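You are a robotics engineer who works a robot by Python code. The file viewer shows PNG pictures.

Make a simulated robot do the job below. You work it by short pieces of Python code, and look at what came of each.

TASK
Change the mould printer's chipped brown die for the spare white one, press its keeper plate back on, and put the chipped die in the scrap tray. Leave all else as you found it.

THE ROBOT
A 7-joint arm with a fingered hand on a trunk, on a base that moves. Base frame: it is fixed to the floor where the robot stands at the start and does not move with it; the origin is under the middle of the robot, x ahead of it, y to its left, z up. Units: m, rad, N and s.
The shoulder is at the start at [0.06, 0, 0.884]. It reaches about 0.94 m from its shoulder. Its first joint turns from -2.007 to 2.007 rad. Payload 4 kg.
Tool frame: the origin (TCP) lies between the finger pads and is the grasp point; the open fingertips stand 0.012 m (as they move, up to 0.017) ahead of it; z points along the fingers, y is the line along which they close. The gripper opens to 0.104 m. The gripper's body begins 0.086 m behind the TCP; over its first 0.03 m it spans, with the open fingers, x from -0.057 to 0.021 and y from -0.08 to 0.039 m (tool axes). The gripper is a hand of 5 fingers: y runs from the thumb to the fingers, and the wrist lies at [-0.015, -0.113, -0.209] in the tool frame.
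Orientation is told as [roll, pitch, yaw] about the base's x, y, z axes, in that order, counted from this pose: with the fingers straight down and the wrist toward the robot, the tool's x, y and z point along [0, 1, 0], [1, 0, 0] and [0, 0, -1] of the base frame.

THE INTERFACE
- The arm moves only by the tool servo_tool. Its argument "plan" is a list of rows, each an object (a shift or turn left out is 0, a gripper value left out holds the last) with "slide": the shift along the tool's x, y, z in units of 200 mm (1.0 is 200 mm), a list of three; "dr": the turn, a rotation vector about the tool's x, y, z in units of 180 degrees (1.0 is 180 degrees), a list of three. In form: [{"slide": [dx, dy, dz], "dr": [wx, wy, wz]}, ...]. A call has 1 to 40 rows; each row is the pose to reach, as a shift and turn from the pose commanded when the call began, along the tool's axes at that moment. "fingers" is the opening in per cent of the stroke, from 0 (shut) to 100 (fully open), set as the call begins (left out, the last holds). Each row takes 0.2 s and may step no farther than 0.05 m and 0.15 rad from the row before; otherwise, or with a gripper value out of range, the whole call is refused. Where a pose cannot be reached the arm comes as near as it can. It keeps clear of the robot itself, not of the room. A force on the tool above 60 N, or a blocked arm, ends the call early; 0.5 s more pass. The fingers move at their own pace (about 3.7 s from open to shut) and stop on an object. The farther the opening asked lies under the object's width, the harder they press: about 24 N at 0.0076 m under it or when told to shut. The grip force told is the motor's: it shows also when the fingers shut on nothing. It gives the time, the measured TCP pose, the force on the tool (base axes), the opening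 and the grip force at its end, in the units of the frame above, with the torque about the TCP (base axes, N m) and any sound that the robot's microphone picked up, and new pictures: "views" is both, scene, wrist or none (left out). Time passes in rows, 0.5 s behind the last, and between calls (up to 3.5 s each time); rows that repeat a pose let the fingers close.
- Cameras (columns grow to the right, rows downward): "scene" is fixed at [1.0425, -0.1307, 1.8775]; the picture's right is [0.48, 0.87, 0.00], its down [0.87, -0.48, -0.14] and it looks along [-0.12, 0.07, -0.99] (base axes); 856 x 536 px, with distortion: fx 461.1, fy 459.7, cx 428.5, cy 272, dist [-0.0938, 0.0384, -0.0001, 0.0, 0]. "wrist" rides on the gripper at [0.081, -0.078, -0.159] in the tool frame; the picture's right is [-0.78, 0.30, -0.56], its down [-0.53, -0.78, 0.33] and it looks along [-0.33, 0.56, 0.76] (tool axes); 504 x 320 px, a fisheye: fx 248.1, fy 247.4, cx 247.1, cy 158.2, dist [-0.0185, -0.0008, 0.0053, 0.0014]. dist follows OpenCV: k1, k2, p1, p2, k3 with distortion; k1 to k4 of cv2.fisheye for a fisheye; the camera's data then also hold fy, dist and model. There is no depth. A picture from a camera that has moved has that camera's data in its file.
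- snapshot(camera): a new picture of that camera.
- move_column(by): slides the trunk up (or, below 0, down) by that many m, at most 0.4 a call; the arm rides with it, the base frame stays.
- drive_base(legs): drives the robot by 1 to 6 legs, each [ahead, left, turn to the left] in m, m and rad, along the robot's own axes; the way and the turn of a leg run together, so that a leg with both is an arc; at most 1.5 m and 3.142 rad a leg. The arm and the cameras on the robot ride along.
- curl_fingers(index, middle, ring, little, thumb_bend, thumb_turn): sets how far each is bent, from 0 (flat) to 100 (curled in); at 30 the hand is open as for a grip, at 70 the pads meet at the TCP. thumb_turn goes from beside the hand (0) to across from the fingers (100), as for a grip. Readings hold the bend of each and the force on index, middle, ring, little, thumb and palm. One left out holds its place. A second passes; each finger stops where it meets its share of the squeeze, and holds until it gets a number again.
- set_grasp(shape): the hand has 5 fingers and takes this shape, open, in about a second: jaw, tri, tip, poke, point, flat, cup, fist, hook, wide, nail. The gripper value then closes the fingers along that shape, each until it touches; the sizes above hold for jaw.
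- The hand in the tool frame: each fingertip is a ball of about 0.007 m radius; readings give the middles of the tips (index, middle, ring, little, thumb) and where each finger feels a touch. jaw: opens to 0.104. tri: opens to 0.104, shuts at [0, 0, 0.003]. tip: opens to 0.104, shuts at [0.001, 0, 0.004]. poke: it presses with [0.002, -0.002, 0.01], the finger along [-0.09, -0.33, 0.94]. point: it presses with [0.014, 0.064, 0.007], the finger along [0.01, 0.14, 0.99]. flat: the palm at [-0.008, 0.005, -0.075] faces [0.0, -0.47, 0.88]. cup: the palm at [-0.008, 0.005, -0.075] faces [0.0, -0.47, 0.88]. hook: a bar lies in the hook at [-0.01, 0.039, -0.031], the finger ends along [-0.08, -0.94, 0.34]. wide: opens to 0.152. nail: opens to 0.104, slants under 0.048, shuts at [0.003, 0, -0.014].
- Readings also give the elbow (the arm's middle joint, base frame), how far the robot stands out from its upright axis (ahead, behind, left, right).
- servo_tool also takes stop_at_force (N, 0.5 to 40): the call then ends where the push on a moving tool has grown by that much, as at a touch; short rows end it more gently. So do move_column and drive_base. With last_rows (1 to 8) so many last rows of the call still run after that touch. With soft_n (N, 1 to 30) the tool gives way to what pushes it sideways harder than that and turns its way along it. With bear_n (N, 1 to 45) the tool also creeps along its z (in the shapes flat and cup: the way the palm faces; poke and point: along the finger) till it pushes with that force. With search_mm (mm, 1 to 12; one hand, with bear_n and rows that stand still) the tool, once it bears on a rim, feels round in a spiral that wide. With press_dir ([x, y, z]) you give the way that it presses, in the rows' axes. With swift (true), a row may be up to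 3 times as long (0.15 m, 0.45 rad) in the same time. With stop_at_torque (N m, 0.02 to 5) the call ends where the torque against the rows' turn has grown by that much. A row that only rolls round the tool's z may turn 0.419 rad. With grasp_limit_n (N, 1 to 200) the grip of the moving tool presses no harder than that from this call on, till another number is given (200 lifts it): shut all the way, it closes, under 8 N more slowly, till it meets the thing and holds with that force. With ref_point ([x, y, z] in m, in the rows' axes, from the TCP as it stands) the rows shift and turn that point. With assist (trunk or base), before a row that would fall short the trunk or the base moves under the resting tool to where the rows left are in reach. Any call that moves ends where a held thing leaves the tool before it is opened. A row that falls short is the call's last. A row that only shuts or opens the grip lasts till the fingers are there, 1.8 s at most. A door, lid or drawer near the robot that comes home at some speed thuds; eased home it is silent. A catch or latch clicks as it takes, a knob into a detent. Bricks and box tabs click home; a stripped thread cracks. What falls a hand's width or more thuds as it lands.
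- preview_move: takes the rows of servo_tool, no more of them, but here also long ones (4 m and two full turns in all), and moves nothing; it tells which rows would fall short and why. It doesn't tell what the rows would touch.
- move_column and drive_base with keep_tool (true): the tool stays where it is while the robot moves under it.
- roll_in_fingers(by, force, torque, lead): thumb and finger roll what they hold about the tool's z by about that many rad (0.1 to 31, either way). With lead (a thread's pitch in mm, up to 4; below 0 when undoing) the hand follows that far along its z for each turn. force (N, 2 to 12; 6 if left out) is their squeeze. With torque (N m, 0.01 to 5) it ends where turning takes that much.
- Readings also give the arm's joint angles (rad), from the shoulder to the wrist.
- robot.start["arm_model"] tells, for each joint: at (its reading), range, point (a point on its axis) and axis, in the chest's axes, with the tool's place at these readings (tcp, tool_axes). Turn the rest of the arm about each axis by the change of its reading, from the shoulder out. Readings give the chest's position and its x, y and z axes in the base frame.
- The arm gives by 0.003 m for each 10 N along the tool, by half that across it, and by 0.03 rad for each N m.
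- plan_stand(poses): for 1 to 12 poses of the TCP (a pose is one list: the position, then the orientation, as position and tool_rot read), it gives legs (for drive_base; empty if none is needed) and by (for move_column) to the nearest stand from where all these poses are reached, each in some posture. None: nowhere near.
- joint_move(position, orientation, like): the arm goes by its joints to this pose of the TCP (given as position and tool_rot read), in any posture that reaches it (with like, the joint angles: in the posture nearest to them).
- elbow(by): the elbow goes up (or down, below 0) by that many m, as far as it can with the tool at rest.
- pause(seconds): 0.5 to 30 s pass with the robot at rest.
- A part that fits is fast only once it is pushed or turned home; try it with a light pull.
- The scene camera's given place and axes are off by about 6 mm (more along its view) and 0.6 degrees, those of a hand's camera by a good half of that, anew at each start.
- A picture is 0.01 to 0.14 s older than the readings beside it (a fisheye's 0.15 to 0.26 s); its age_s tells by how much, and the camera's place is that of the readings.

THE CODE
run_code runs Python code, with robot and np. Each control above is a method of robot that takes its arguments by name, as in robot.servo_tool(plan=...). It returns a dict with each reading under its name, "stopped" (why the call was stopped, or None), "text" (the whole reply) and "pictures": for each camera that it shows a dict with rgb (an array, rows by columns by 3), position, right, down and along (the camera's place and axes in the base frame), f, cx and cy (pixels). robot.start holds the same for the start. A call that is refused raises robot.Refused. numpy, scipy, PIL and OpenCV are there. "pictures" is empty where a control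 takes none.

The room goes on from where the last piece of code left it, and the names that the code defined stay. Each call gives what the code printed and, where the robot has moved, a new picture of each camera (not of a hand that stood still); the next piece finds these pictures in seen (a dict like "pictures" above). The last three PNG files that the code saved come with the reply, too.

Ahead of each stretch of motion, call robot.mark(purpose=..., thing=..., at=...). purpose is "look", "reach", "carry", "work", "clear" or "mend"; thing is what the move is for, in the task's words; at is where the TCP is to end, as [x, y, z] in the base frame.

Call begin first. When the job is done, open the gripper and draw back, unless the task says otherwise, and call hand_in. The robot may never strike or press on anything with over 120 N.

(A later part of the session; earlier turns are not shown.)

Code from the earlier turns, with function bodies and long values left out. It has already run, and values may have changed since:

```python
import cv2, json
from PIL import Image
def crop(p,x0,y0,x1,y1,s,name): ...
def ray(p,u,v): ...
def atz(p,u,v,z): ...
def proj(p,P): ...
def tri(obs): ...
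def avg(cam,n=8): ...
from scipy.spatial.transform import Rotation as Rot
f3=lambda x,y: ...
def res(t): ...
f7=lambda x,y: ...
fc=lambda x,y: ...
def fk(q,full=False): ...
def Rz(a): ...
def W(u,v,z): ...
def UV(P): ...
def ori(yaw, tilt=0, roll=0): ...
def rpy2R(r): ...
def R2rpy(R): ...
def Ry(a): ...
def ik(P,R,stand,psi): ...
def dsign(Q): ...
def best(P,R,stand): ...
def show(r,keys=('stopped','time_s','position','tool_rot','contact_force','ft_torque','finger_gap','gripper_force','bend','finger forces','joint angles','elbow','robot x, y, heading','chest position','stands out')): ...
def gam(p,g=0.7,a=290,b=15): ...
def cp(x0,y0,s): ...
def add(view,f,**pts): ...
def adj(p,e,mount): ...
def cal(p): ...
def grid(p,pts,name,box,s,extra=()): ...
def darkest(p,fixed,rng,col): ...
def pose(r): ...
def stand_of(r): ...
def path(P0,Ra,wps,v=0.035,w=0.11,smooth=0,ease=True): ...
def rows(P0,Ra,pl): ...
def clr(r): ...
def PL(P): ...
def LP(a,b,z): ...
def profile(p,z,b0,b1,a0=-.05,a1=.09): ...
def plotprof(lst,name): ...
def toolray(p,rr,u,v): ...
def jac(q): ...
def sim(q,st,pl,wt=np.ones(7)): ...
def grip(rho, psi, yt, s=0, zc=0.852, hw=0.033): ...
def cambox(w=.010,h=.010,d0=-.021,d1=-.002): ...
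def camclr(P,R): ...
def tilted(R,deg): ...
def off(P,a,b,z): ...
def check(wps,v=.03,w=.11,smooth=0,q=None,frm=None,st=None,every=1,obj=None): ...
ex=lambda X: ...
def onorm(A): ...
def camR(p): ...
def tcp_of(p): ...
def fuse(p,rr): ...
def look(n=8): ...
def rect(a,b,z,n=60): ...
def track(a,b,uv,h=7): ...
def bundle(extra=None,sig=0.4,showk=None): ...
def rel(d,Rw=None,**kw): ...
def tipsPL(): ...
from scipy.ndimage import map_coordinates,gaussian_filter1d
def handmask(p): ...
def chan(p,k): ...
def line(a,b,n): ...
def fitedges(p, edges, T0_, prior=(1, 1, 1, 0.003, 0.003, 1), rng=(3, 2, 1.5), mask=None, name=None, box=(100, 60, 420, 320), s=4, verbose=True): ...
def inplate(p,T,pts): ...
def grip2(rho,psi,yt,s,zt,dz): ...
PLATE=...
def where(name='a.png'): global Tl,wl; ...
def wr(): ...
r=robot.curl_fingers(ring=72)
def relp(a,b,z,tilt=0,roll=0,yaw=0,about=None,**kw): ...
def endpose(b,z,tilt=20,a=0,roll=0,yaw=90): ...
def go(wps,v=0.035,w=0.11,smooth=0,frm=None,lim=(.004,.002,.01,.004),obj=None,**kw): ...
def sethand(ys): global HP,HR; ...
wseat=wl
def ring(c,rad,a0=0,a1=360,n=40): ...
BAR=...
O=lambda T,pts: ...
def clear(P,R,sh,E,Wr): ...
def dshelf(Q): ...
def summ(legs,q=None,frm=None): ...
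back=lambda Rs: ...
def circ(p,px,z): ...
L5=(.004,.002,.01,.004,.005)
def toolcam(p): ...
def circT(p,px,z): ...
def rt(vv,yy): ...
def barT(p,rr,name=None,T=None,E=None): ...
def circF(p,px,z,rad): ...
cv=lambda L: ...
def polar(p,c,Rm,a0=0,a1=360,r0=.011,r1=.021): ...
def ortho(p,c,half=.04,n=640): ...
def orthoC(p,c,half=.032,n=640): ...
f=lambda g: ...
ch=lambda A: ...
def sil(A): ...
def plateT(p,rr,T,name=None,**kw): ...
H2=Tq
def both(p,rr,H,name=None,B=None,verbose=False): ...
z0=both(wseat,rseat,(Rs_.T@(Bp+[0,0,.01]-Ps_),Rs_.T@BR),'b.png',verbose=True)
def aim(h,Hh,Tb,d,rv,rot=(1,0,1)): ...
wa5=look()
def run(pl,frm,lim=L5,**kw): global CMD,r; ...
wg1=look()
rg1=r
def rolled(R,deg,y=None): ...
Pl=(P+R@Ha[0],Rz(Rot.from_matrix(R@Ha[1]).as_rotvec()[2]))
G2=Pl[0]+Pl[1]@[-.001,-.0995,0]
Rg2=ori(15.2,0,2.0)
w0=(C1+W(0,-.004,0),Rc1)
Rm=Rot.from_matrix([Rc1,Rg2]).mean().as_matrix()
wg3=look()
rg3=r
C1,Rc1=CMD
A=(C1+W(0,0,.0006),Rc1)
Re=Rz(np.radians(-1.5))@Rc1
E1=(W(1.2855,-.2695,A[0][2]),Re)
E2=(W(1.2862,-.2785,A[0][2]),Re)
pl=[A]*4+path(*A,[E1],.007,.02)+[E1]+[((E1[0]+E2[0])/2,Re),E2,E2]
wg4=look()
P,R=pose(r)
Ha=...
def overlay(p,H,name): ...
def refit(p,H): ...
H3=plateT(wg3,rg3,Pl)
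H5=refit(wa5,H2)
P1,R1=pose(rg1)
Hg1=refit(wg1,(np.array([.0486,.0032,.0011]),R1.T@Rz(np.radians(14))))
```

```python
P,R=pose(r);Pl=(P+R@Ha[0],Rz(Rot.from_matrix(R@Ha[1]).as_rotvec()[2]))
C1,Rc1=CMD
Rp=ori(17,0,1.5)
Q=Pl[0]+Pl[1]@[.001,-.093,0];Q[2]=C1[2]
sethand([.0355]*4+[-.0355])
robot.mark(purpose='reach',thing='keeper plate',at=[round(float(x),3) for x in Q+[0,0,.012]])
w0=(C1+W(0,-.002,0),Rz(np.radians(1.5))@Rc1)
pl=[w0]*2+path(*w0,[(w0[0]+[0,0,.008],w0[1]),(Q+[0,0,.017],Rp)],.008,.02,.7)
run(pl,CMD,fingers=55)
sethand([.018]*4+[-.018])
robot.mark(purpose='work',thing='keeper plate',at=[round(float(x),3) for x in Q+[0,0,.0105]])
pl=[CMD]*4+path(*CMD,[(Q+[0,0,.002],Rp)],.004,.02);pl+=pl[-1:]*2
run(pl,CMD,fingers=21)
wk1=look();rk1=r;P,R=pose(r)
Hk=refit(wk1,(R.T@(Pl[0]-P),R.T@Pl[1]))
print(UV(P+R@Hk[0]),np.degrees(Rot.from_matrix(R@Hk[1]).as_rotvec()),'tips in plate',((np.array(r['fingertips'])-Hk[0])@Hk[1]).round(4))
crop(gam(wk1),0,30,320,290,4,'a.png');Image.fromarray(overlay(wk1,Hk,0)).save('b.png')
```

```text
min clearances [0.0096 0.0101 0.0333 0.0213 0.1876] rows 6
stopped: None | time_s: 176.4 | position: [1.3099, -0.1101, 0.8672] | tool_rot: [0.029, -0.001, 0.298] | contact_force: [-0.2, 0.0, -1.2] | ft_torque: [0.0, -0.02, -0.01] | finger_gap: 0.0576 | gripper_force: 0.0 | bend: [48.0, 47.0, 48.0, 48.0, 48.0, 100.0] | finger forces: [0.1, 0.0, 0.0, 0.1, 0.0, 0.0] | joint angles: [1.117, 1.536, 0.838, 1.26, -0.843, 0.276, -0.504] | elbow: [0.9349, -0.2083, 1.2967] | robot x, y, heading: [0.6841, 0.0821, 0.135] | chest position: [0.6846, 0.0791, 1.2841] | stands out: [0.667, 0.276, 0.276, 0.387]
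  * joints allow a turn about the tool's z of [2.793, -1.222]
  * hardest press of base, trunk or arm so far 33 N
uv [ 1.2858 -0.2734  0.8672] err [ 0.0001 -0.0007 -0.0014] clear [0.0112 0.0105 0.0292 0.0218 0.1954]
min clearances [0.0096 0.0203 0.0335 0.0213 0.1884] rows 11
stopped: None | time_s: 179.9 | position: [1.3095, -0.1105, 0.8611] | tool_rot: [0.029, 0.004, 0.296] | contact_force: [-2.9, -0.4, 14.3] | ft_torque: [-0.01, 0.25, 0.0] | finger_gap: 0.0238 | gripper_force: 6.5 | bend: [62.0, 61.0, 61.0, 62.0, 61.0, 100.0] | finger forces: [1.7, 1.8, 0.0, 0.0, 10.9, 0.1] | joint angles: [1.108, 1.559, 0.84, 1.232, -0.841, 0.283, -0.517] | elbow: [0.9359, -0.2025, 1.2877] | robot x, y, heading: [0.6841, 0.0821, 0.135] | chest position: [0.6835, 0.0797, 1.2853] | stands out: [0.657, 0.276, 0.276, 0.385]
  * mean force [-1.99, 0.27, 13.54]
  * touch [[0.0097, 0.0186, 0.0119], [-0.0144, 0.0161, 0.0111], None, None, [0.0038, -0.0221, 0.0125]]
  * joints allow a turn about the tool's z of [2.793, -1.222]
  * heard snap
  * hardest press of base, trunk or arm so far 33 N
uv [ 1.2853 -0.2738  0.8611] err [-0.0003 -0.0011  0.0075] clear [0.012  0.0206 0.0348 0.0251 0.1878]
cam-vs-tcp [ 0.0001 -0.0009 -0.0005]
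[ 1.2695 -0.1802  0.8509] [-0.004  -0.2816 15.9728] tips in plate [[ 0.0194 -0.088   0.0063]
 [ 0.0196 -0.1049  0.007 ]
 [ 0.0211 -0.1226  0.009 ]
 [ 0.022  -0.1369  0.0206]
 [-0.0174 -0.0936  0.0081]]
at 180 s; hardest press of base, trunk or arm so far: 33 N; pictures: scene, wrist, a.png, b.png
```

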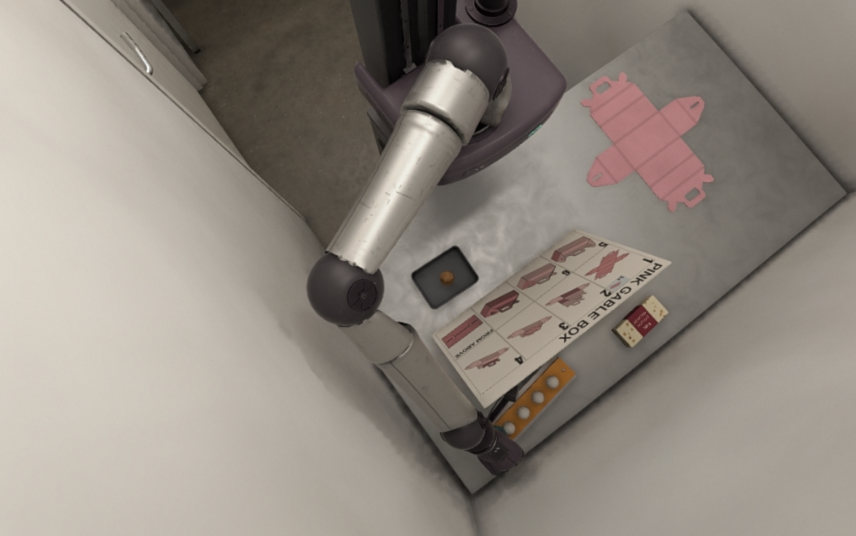

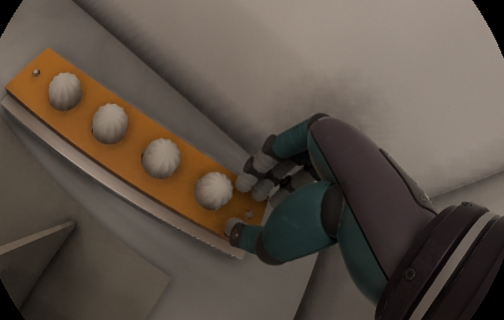

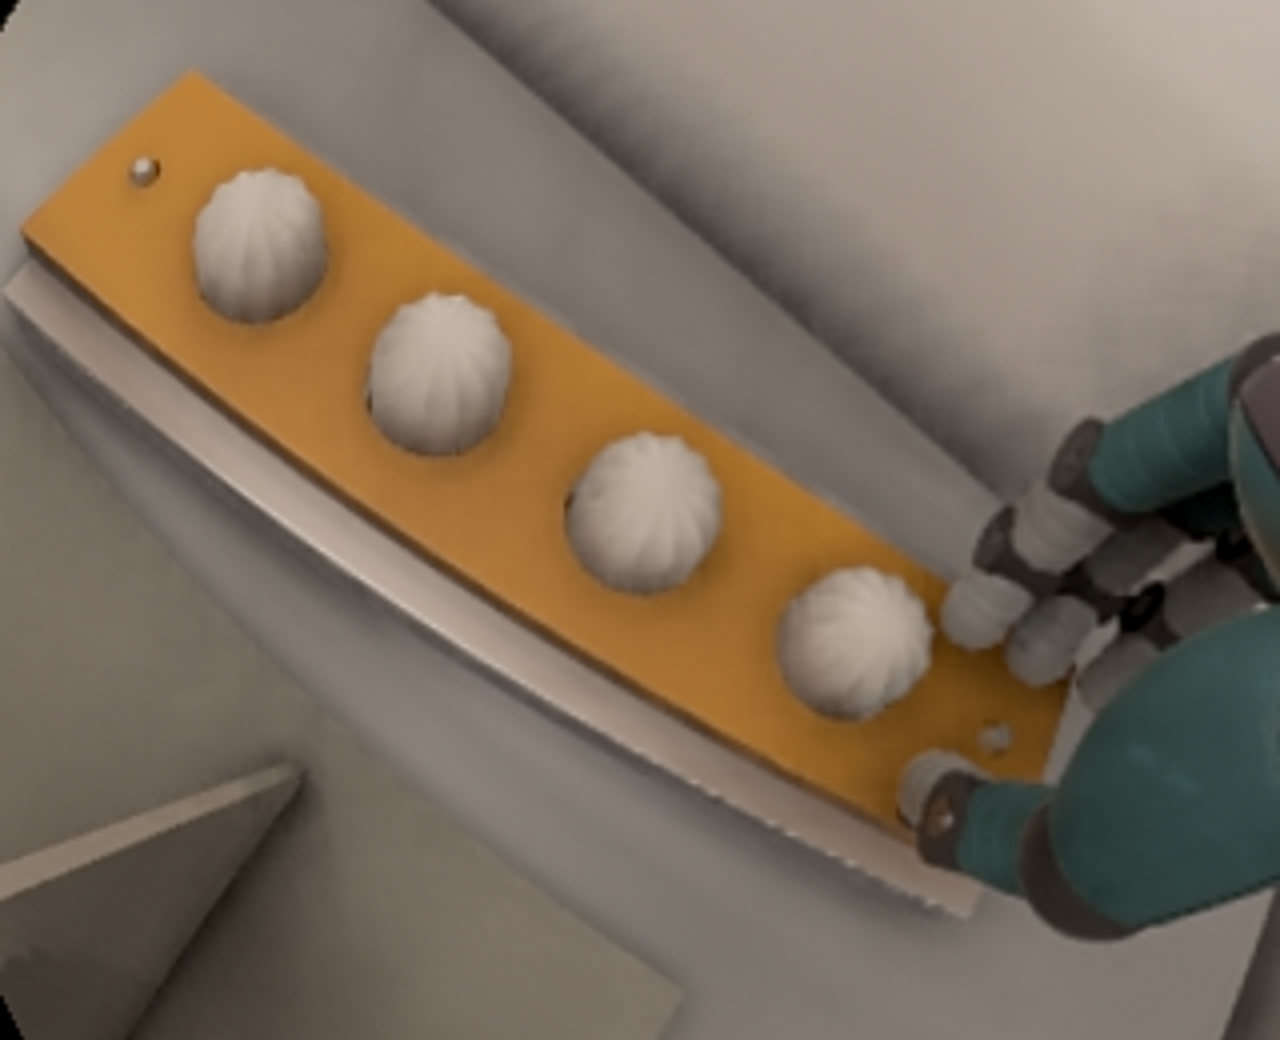

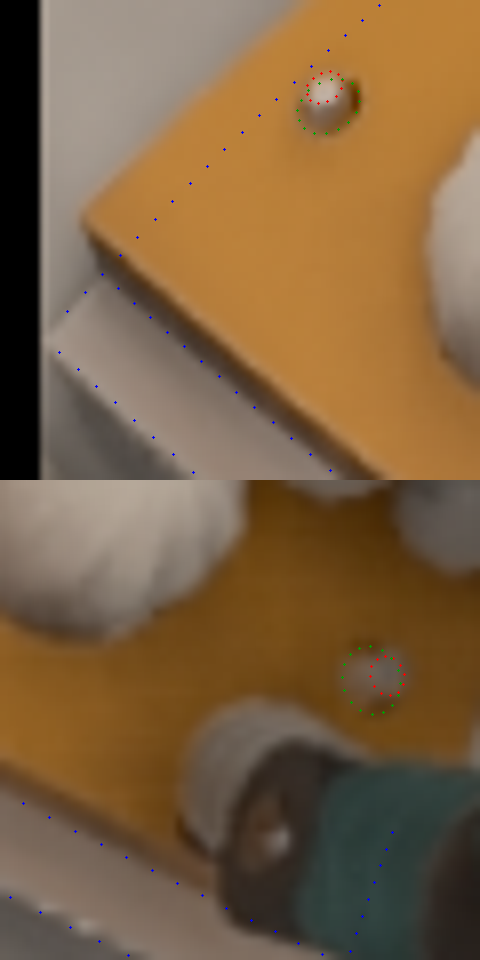

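```python
robot.mark(purpose='clear',thing='keeper plate',at=[round(float(x),3) for x in Q+[0,0,.03]])
pl=path(*CMD,[(Q+[0,0,.014],Rp),(Q+[0,0,.03],tilted(Rp,2))],.008,.02,.5);pl+=pl[-1:]
run(pl,CMD)
wk2=look(24);rk2=r;P,R=pose(r)
Hk=refit(wk2,(R.T@(Pl[0]-[0,0,.0015]-P),R.T@Rz(np.radians(16))))
print(UV(P+R@Hk[0]),np.degrees(Rot.from_matrix(R@Hk[1]).as_rotvec()))
crop(gam(wk2),0,30,320,290,4,'a.png')
Pk,Rk=pose(rk1);Hk1=refit(wk1,(Rk.T@(Pl[0]-Pk),Rk.T@Pl[1]))
Image.fromarray(np.hstack([overlay(wg1,Hg1,0),overlay(wg3,H3,0),overlay(wk1,Hk1,0),overlay(wk2,Hk,0)])).save('b.png')
def gapest(p,H):
    q=toolcam(p);I=p['f64'].mean(2);out=[]
    for b0,b1 in [(.07,.11),(.03,.07),(-.02,.02),(-.07,-.03),(-.11,-.07)]:
        hs=np.arange(-.007,.009,.0001);bs=np.linspace(b0,b1,40)
        X=np.array([[[-.0347,b,-.01-h] for b in bs] for h in hs]).reshape(-1,3);uv=proj(q,H[0]+X@H[1].T)
        g=-gaussian_filter1d(map_coordinates(I,[uv[:,1],uv[:,0]],order=1).reshape(len(hs),-1).mean(1),8,order=1)
        out.append(round(hs[np.argmax(g[15:-15])+15]*1000,1))
    return out
for n,p,H in [('orig',wseat,z0[0]),('snap1',wa5,H5),('g1',wg1,Hg1),('popped',wg3,H3),('pressed',wk1,Hk1),('now',wk2,Hk)]: print(n,[float(x) for x in gapest(p,H)])
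```

```text
min clearances [0.0088 0.0191 0.0348 0.0181 0.1884] rows 6
stopped: stopped in row 4: the held thing left the tool; the commanded pose is now the measured one | time_s: 181.0 | position: [1.3099, -0.1095, 0.8721] | tool_rot: [0.03, 0.009, 0.298] | contact_force: [-0.9, 0.2, -0.8] | ft_torque: [0.01, 0.0, -0.04] | finger_gap: 0.021 | gripper_force: 0.0 | bend: [62.0, 62.0, 61.0, 62.0, 62.0, 100.0] | finger forces: [0.0, 0.1, 0.0, 0.0, 0.0, 0.0] | joint angles: [1.107, 1.52, 0.829, 1.26, -0.833, 0.286, -0.496] | elbow: [0.9387, -0.202, 1.3055] | robot x, y, heading: [0.6841, 0.0821, 0.135] | chest position: [0.6858, 0.0786, 1.2841] | stands out: [0.656, 0.276, 0.276, 0.385]
  * joints allow a turn about the tool's z of [2.793, -1.222]
  * hardest press of base, trunk or arm so far 33 N
  * stopped in row 4 the held thing left the tool; the commanded pose is now the measured one
uv [ 1.2858 -0.2728  0.8721] err [ 0.0001 -0.0001 -0.0095] clear [0.0102 0.0199 0.0349 0.0203 0.1959]
cam-vs-tcp [-0.0008 -0.002  -0.0007]
[ 1.2709 -0.1795  0.8547] [-0.0441 -0.1532 15.9976]
orig [0.5, 0.5, 1.3, -1.5, -0.6]
snap1 [-0.2, -0.2, 0.5, -1.5, -0.3]
g1 [0.2, 0.4, 0.5, 0.7, -5.5]
popped [3.8, 2.9, 2.1, 1.1, 1.1]
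pressed [2.7, 1.9, 0.9, -0.4, -1.0]
now [1.8, 1.3, 0.3, -0.5, -2.4]
at 181 s; hardest press of base, trunk or arm so far: 33 N; pictures: scene, wrist, a.png, b.png
```

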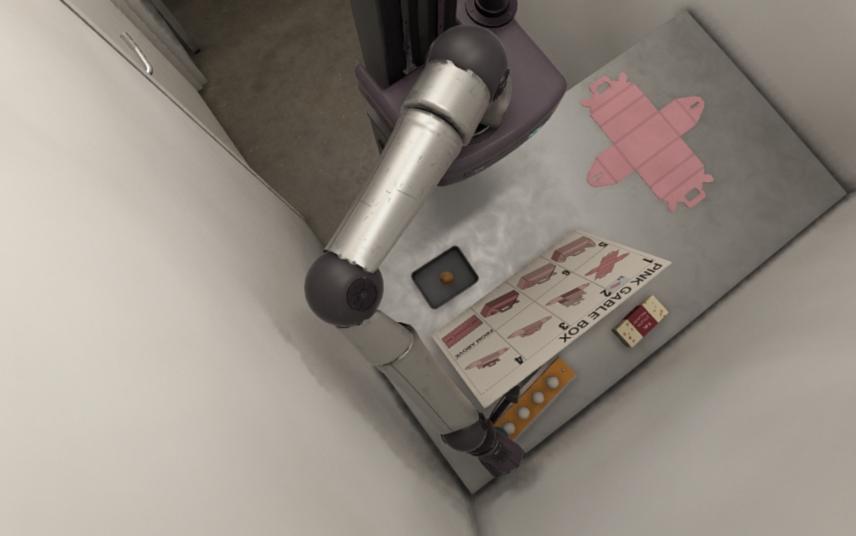

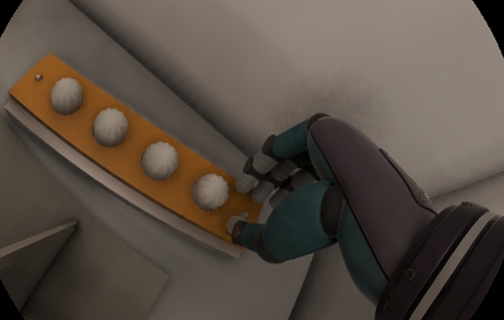

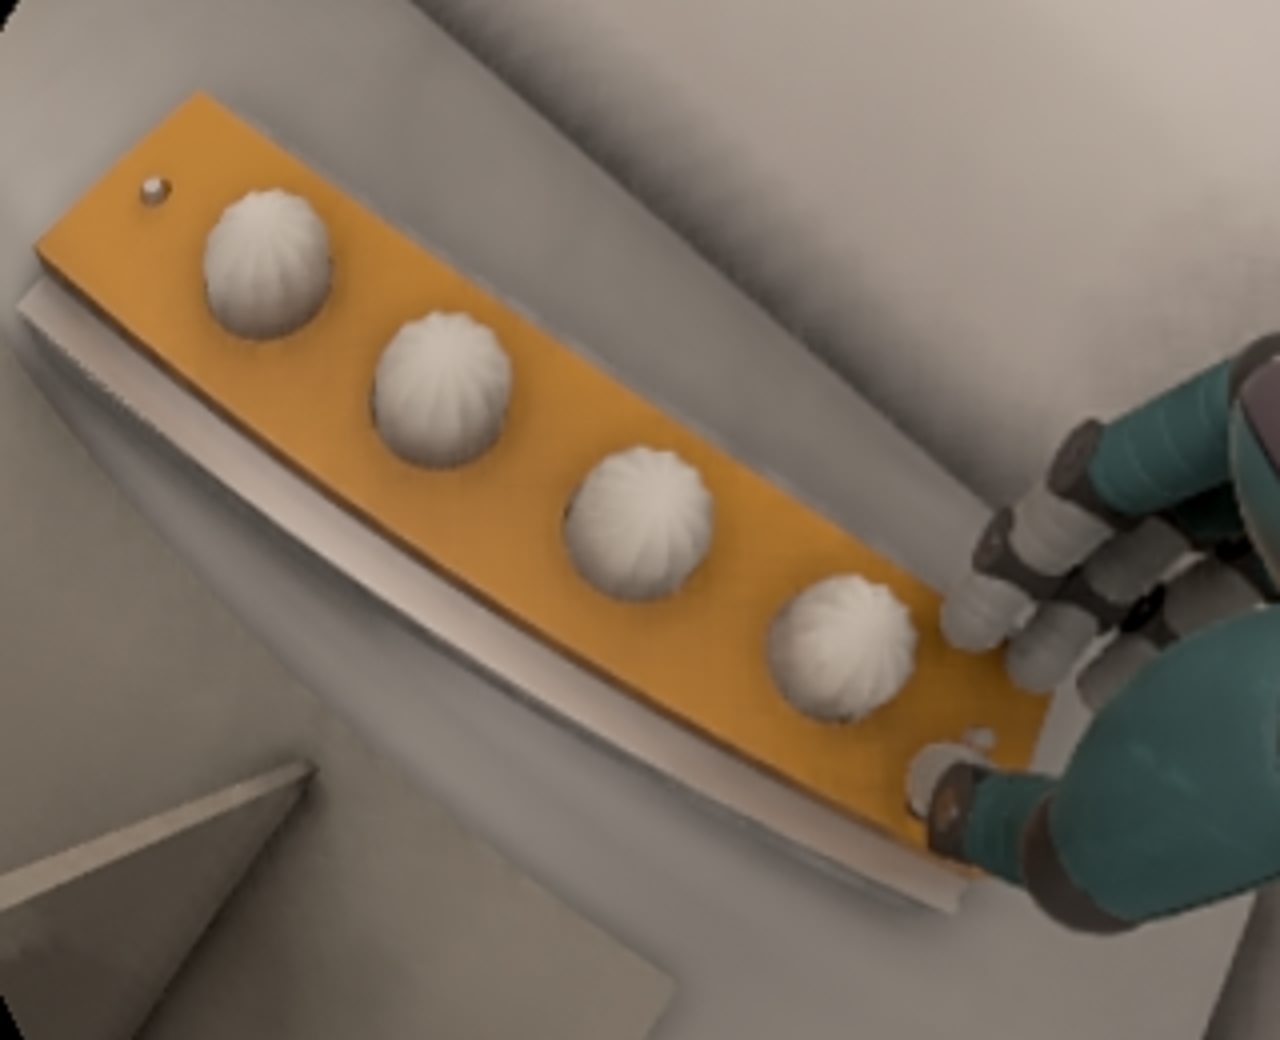

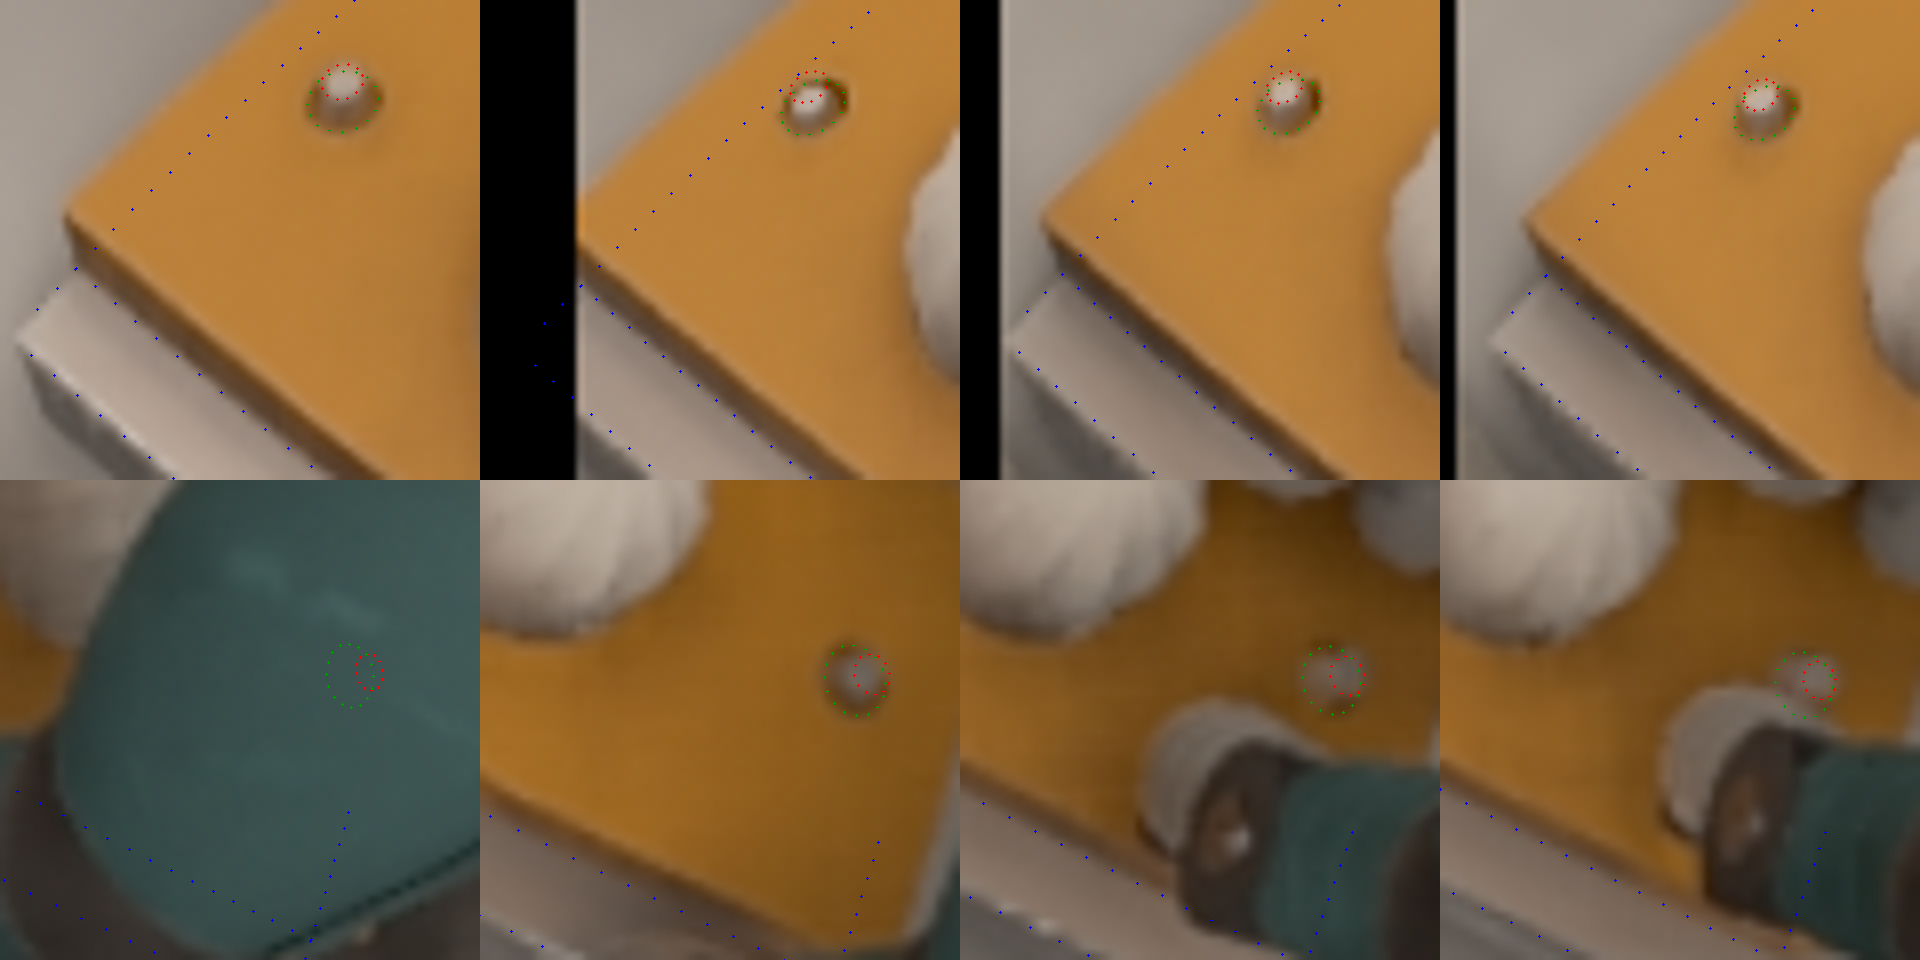

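```python
Pl=(W(1.2700,-.1800,.8505),Rz(np.radians(16)))
sethand([.012,.012,.013,.015,-.012])
TIPS=np.array([[.006,.012,.004],[-.011,.012,.004],[-.028,.013,0],[-.042,.015,-.012],[0,-.012,.003]])
def leftpose(yaw,tilt,roll=0,h=0):
    Rr=ori(yaw,tilt,roll);return Pl[0]+Pl[1]@[.010,.111,.0072+h]-Rr@TIPS[0],Rr
P,R=pose(r)
for yaw in (28,35,45):
  for tilt in (22,26,30):
    T_=leftpose(yaw,tilt,0,-.007);U=leftpose(yaw,tilt,0,.034)
    wps=[(P+[-.003,0,.012],tilted(R,7)),(W(1.278,-.255,.90),ori((yaw+17)/2,tilt-3)),U,T_]
    print(yaw,tilt,end=' ');summ([wps])
T_=leftpose(32,26);print(((T_[0]+TIPS@T_[1].T-Pl[0])@Pl[1]).round(4))
```

```text
28 22   n 13 min [0.01  0.02  0.038 0.021 0.199] E [ 1.04 -0.18  1.37] q [ 0.55  1.31  0.52  1.42 -0.92  0.39  0.04] q1max 1.08 |q6|min 0.32 err 0.000
28 26   n 14 min [0.01  0.015 0.038 0.021 0.199] E [ 1.04 -0.18  1.37] q [ 0.54  1.34  0.55  1.36 -0.92  0.51  0.03] q1max 1.08 |q6|min 0.32 err 0.000
28 30   n 15 min [0.01  0.01  0.038 0.021 0.199] E [ 1.05 -0.17  1.36] q [ 0.52  1.36  0.57  1.3  -0.9   0.62  0.01] q1max 1.08 |q6|min 0.32 err 0.000
35 22   n 14 min [0.01  0.018 0.038 0.014 0.199] E [ 1.03 -0.2   1.36] q [ 0.59  1.34  0.58  1.4  -0.94  0.44 -0.1 ] q1max 1.08 |q6|min 0.32 err 0.000
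35 26   n 14 min [0.01  0.013 0.038 0.021 0.199] E [ 1.04 -0.19  1.36] q [ 0.56  1.36  0.6   1.35 -0.94  0.54 -0.1 ] q1max 1.08 |q6|min 0.32 err 0.000
35 30   n 15 min [0.01  0.008 0.038 0.021 0.199] E [ 1.05 -0.18  1.35] q [ 0.53  1.38  0.61  1.29 -0.93  0.64 -0.11] q1max 1.08 |q6|min 0.32 err 0.000
45 22   n 14 min [0.01  0.015 0.038 0.006 0.199] E [ 1.03 -0.21  1.35] q [ 0.64  1.39  0.67  1.37 -0.96  0.51 -0.31] q1max 1.08 |q6|min 0.32 err 0.000
45 26   n 15 min [0.01  0.011 0.038 0.017 0.199] E [ 1.04 -0.2   1.35] q [ 0.59  1.39  0.66  1.33 -0.96  0.6  -0.29] q1max 1.08 |q6|min 0.32 err 0.000
45 30   n 16 min [0.01  0.006 0.038 0.021 0.199] E [ 1.04 -0.19  1.34] q [ 0.55  1.4   0.66  1.28 -0.95  0.68 -0.28] q1max 1.08 |q6|min 0.32 err 0.000
[[ 0.01    0.111   0.0072]
 [ 0.0147  0.0947  0.0072]
 [ 0.0219  0.079   0.0104]
 [ 0.0326  0.0675  0.0203]
 [-0.0087  0.0994  0.0186]]
at 181 s; hardest press of base, trunk or arm so far: 33 N; pictures: none, as the robot has not moved
```

```python
U=leftpose(31,25,0,.036);T1=leftpose(31,25,0,.012)
wps=[(P+[-.003,0,.014],tilted(R,7)),(W(1.274,-.255,.902),ori(24,21)),U,T1]
check(wps,v=.03,w=.08,smooth=.8)
pl=path(P,R,wps,.03,.08,.8)
def diedist(P,R):
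    X=(P+TIPS@R.T-Pl[0])@Pl[1];return min(np.linalg.norm(X-np.c_[0*X[:,0],0*X[:,0]+b,np.clip(X[:,2],-1,.010)],axis=1).min() for b in (-.0694,-.0231,.0231,.0694))-.013-.008
dd=[round(float(diedist(*x)),3) for x in pl];print(dd);assert min(dd)>.002
robot.mark(purpose='reach',thing='keeper plate',at=[round(float(x),3) for x in leftpose(31,25)[0]])
go(wps,v=.03,w=.08,smooth=.8,lim=L5,fingers=10,hold=1)
wl1=look();rl1=r;P,R=pose(r)
Hl=refit(wl1,(R.T@(Pl[0]-P),R.T@Pl[1]))
print(UV(P+R@Hl[0]),np.degrees(Rot.from_matrix(R@Hl[1]).as_rotvec()),'tips in plate',((np.array(r['fingertips'])-Hl[0])@Hl[1]).round(4))
print(((P+np.array(r['fingertips'])@R.T-Pl[0])@Pl[1]).round(4))
grid(toolcam(wl1),np.vstack([Hl[0]+e[0]@Hl[1].T for e in PLATE]),'a.png',(150,100,420,320),5)
```

```text
0 [ 1.285 -0.273  0.877] E [ 0.915 -0.315  1.31 ] clr [0.01  0.023 0.038 0.021 0.199] [ 1.08  1.5   0.81  1.25 -0.82  0.32 -0.47]  
1 [ 1.283 -0.272  0.885] E [ 0.928 -0.306  1.324] clr [0.015 0.022 0.047 0.023 0.204] [ 1.04  1.46  0.79  1.23 -0.81  0.4  -0.43]  
2 [ 1.281 -0.268  0.89 ] E [ 0.94  -0.298  1.333] clr [0.022 0.022 0.055 0.025 0.207] [ 1.    1.43  0.77  1.21 -0.81  0.48 -0.41]  
3 [ 1.278 -0.263  0.895] E [ 0.951 -0.288  1.34 ] clr [0.03  0.022 0.065 0.029 0.21 ] [ 0.95  1.41  0.75  1.19 -0.81  0.55 -0.41]  
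4 [ 1.275 -0.257  0.899] E [ 0.962 -0.279  1.346] clr [0.04  0.02  0.074 0.036 0.212] [ 0.91  1.39  0.74  1.17 -0.82  0.62 -0.4 ]  
5 [ 1.273 -0.241  0.902] E [ 0.972 -0.269  1.353] clr [0.045 0.019 0.084 0.039 0.216] [ 0.87  1.37  0.72  1.19 -0.83  0.65 -0.38]  
6 [ 1.27  -0.213  0.902] E [ 0.981 -0.259  1.362] clr [0.047 0.02  0.094 0.038 0.22 ] [ 0.83  1.35  0.69  1.25 -0.84  0.62 -0.32]  
7 [ 1.267 -0.185  0.902] E [ 0.991 -0.246  1.371] clr [0.048 0.022 0.107 0.036 0.225] [ 0.79  1.32  0.67  1.3  -0.86  0.6  -0.25]  
8 [ 1.264 -0.156  0.902] E [ 1.001 -0.232  1.379] clr [0.048 0.023 0.121 0.034 0.229] [ 0.74  1.3   0.65  1.35 -0.87  0.58 -0.19]  
9 [ 1.262 -0.127  0.902] E [ 1.011 -0.217  1.386] clr [0.048 0.025 0.136 0.032 0.233] [ 0.68  1.28  0.63  1.39 -0.88  0.56 -0.13]  
10 [ 1.259 -0.098  0.902] E [ 1.021 -0.201  1.391] clr [0.048 0.026 0.152 0.03  0.237] [ 0.62  1.26  0.61  1.41 -0.89  0.55 -0.07]  
11 [ 1.257 -0.079  0.892] E [ 1.031 -0.188  1.388] clr [0.046 0.028 0.165 0.027 0.238] [ 0.58  1.27  0.59  1.42 -0.9   0.53 -0.03]  
12 [ 1.257 -0.078  0.878] E [ 1.035 -0.187  1.378] clr [0.038 0.028 0.166 0.03  0.234] [ 0.57  1.3   0.58  1.4  -0.91  0.52 -0.03]  
[0.004, 0.006, 0.007, 0.008, 0.01, 0.013, 0.013, 0.015, 0.014, 0.014, 0.015, 0.014, 0.005]
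min clearances [0.01  0.019 0.038 0.021 0.199] rows 13
stopped: None | time_s: 185.1 | position: [1.2579, 0.0778, 0.8788] | tool_rot: [-0.002, 0.435, 0.539] | contact_force: [-0.7, 0.1, 0.5] | ft_torque: [-0.02, 0.02, 0.0] | finger_gap: 0.0109 | gripper_force: 0.0 | bend: [66.0, 66.0, 66.0, 66.0, 65.0, 100.0] | finger forces: [0.1, 0.1, 0.1, 0.0, 0.0, 0.0] | joint angles: [0.562, 1.295, 0.567, 1.398, -0.894, 0.506, -0.044] | elbow: [1.0505, -0.0508, 1.3788] | robot x, y, heading: [0.6841, 0.0821, 0.135] | chest position: [0.686, 0.0801, 1.2851] | stands out: [0.649, 0.276, 0.276, 0.276]
  * joints allow a turn about the tool's z of [2.618, -1.571]
  * hardest press of base, trunk or arm so far 33 N
uv [ 1.2577 -0.0805  0.8788] err [ 0.0011 -0.0024  0.0004] [-0.0009 -0.0021 -0.0012] elbow uv [ 1.0358 -0.1821  1.3788] clear [0.0381 0.0269 0.1709 0.0307 0.2342]
cam-vs-tcp [-0.0004  0.0006 -0.0033]
[ 1.2622 -0.1631  0.8857] [ 9.2821  2.6263 15.9272] tips in plate [[ 0.0148  0.0866 -0.0301]
 [ 0.0206  0.0708 -0.0268]
 [ 0.0271  0.0563 -0.0213]
 [ 0.0366  0.0455 -0.0084]
 [-0.0037  0.0769 -0.0174]]
[[ 0.0093  0.1083  0.0195]
 [ 0.0151  0.0922  0.02  ]
 [ 0.0216  0.077   0.0229]
 [ 0.0314  0.0642  0.0336]
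 [-0.009   0.0966  0.0308]]
at 185 s; hardest press of base, trunk or arm so far: 33 N; pictures: scene, wrist, a.png
```

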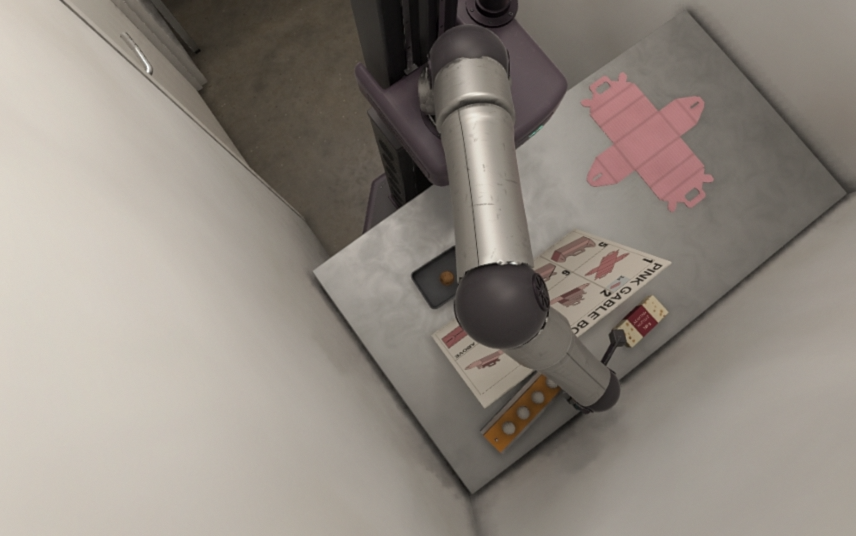

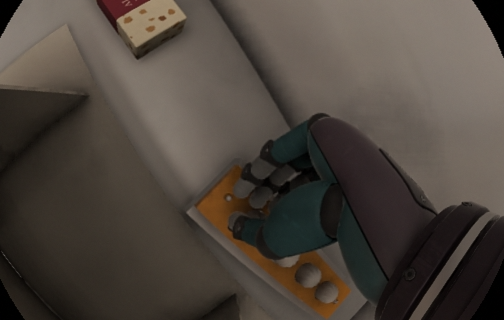

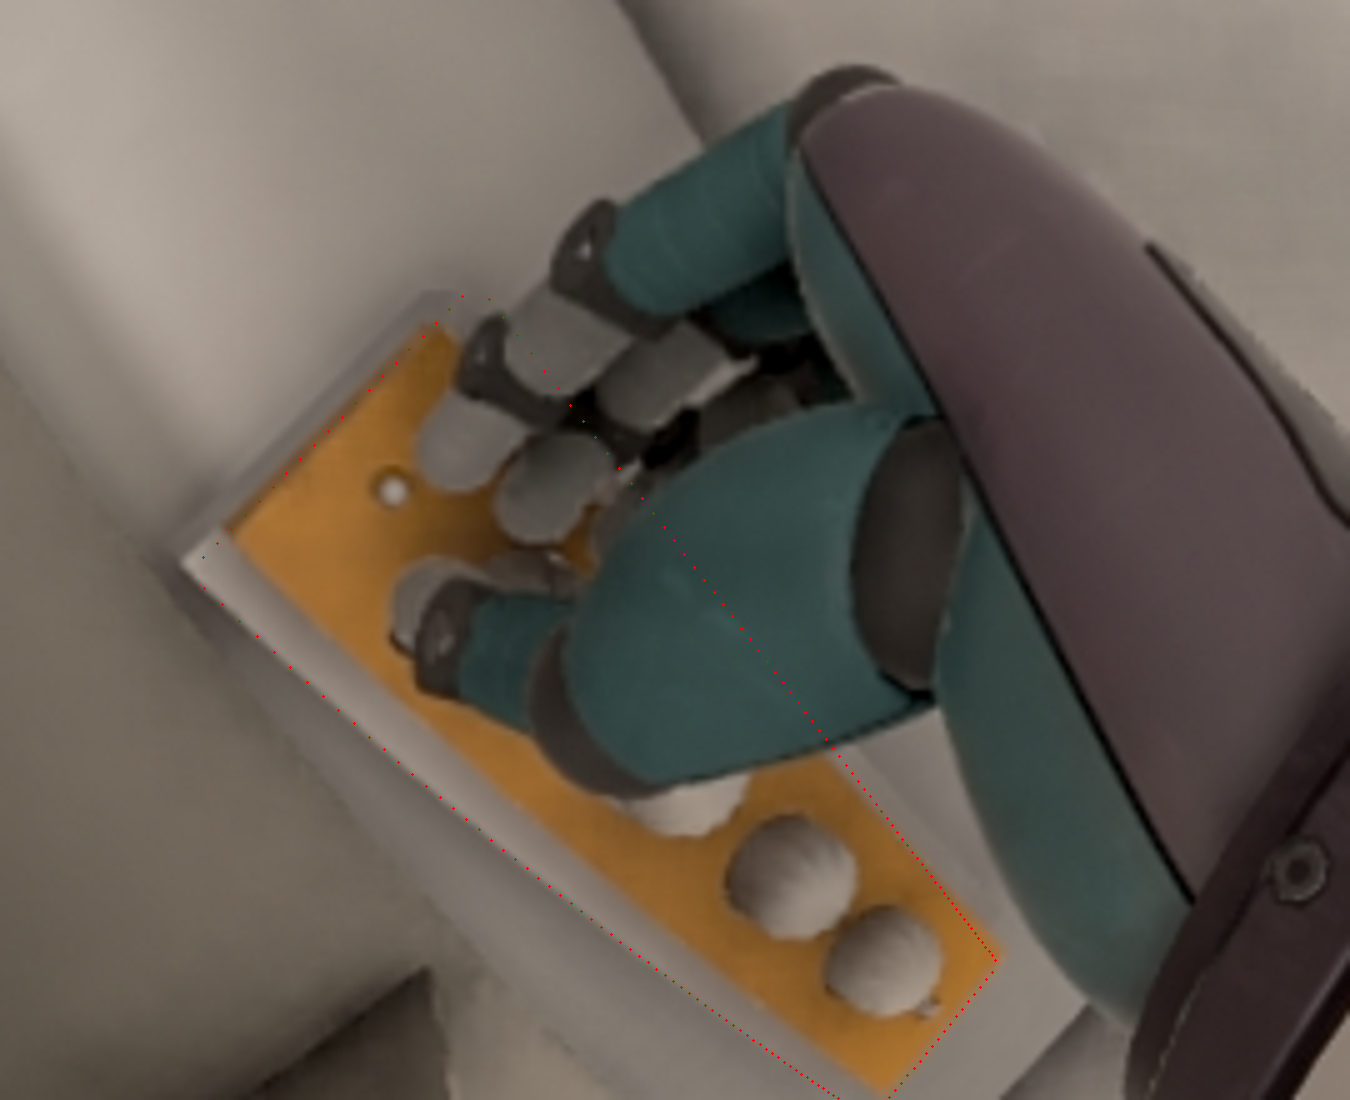

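```python
pinw=atz(cal(wl1),150+393/5-.5,100+491/5-.5,.8535);e=(pinw-Pl[0])@Pl[1]-[0,.1055,.003];print('pin offset',e.round(4));assert np.linalg.norm(e)<.004
robot.mark(purpose='work',thing='keeper plate',at=[round(float(x),3) for x in leftpose(31,25)[0]])
C1,Rc1=CMD
pl=path(C1,Rc1,[(C1+Pl[1]@[.001,.001,-.0215],Rc1)],.004,.02);pl+=pl[-1:]*3
run(pl,CMD)
wl2=look();rl2=r;P,R=pose(r)
print(((P+np.array(r['fingertips'])@R.T-Pl[0])@Pl[1]).round(4))
crop(gam(wl2),150,100,420,320,5,'a.png')
```

```text
pin offset [ 0.     -0.0001  0.    ]
min clearances [0.0256 0.0267 0.1696 0.0312 0.2299] rows 10
stopped: None | time_s: 187.7 | position: [1.2597, 0.0812, 0.862] | tool_rot: [-0.003, 0.428, 0.536] | contact_force: [0.1, 0.5, 17.5] | ft_torque: [0.09, -0.05, 0.0] | finger_gap: 0.0105 | gripper_force: 0.1 | bend: [70.0, 68.0, 66.0, 66.0, 65.0, 100.0] | finger forces: [11.5, 5.6, 0.0, 0.1, 0.0, 0.0] | joint angles: [0.553, 1.337, 0.567, 1.368, -0.922, 0.494, -0.028] | elbow: [1.0518, -0.0518, 1.3664] | robot x, y, heading: [0.6841, 0.0821, 0.135] | chest position: [0.6831, 0.0806, 1.2851] | stands out: [0.651, 0.276, 0.276, 0.276]
  * mean force [0.44, 0.71, 14.0]
  * touch [[0.0052, 0.0093, 0.0112], [-0.0082, 0.0153, 0.0083], None, None, None]
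  * joints allow a turn about the tool's z of [2.618, -1.396]
  * hardest press of base, trunk or arm so far 33 N
uv [ 1.2599 -0.0773  0.862 ] err [ 0.0022 -0.0002  0.0051] clear [0.028  0.0252 0.1698 0.0402 0.2277]
cam-vs-tcp [-0.0009 -0.0015 -0.0004]
[[ 0.01    0.1105  0.0053]
 [ 0.0162  0.0945  0.0044]
 [ 0.0243  0.0797  0.0062]
 [ 0.034   0.0669  0.017 ]
 [-0.0063  0.0994  0.014 ]]
at 188 s; hardest press of base, trunk or arm so far: 33 N; pictures: scene, wrist, a.png
```

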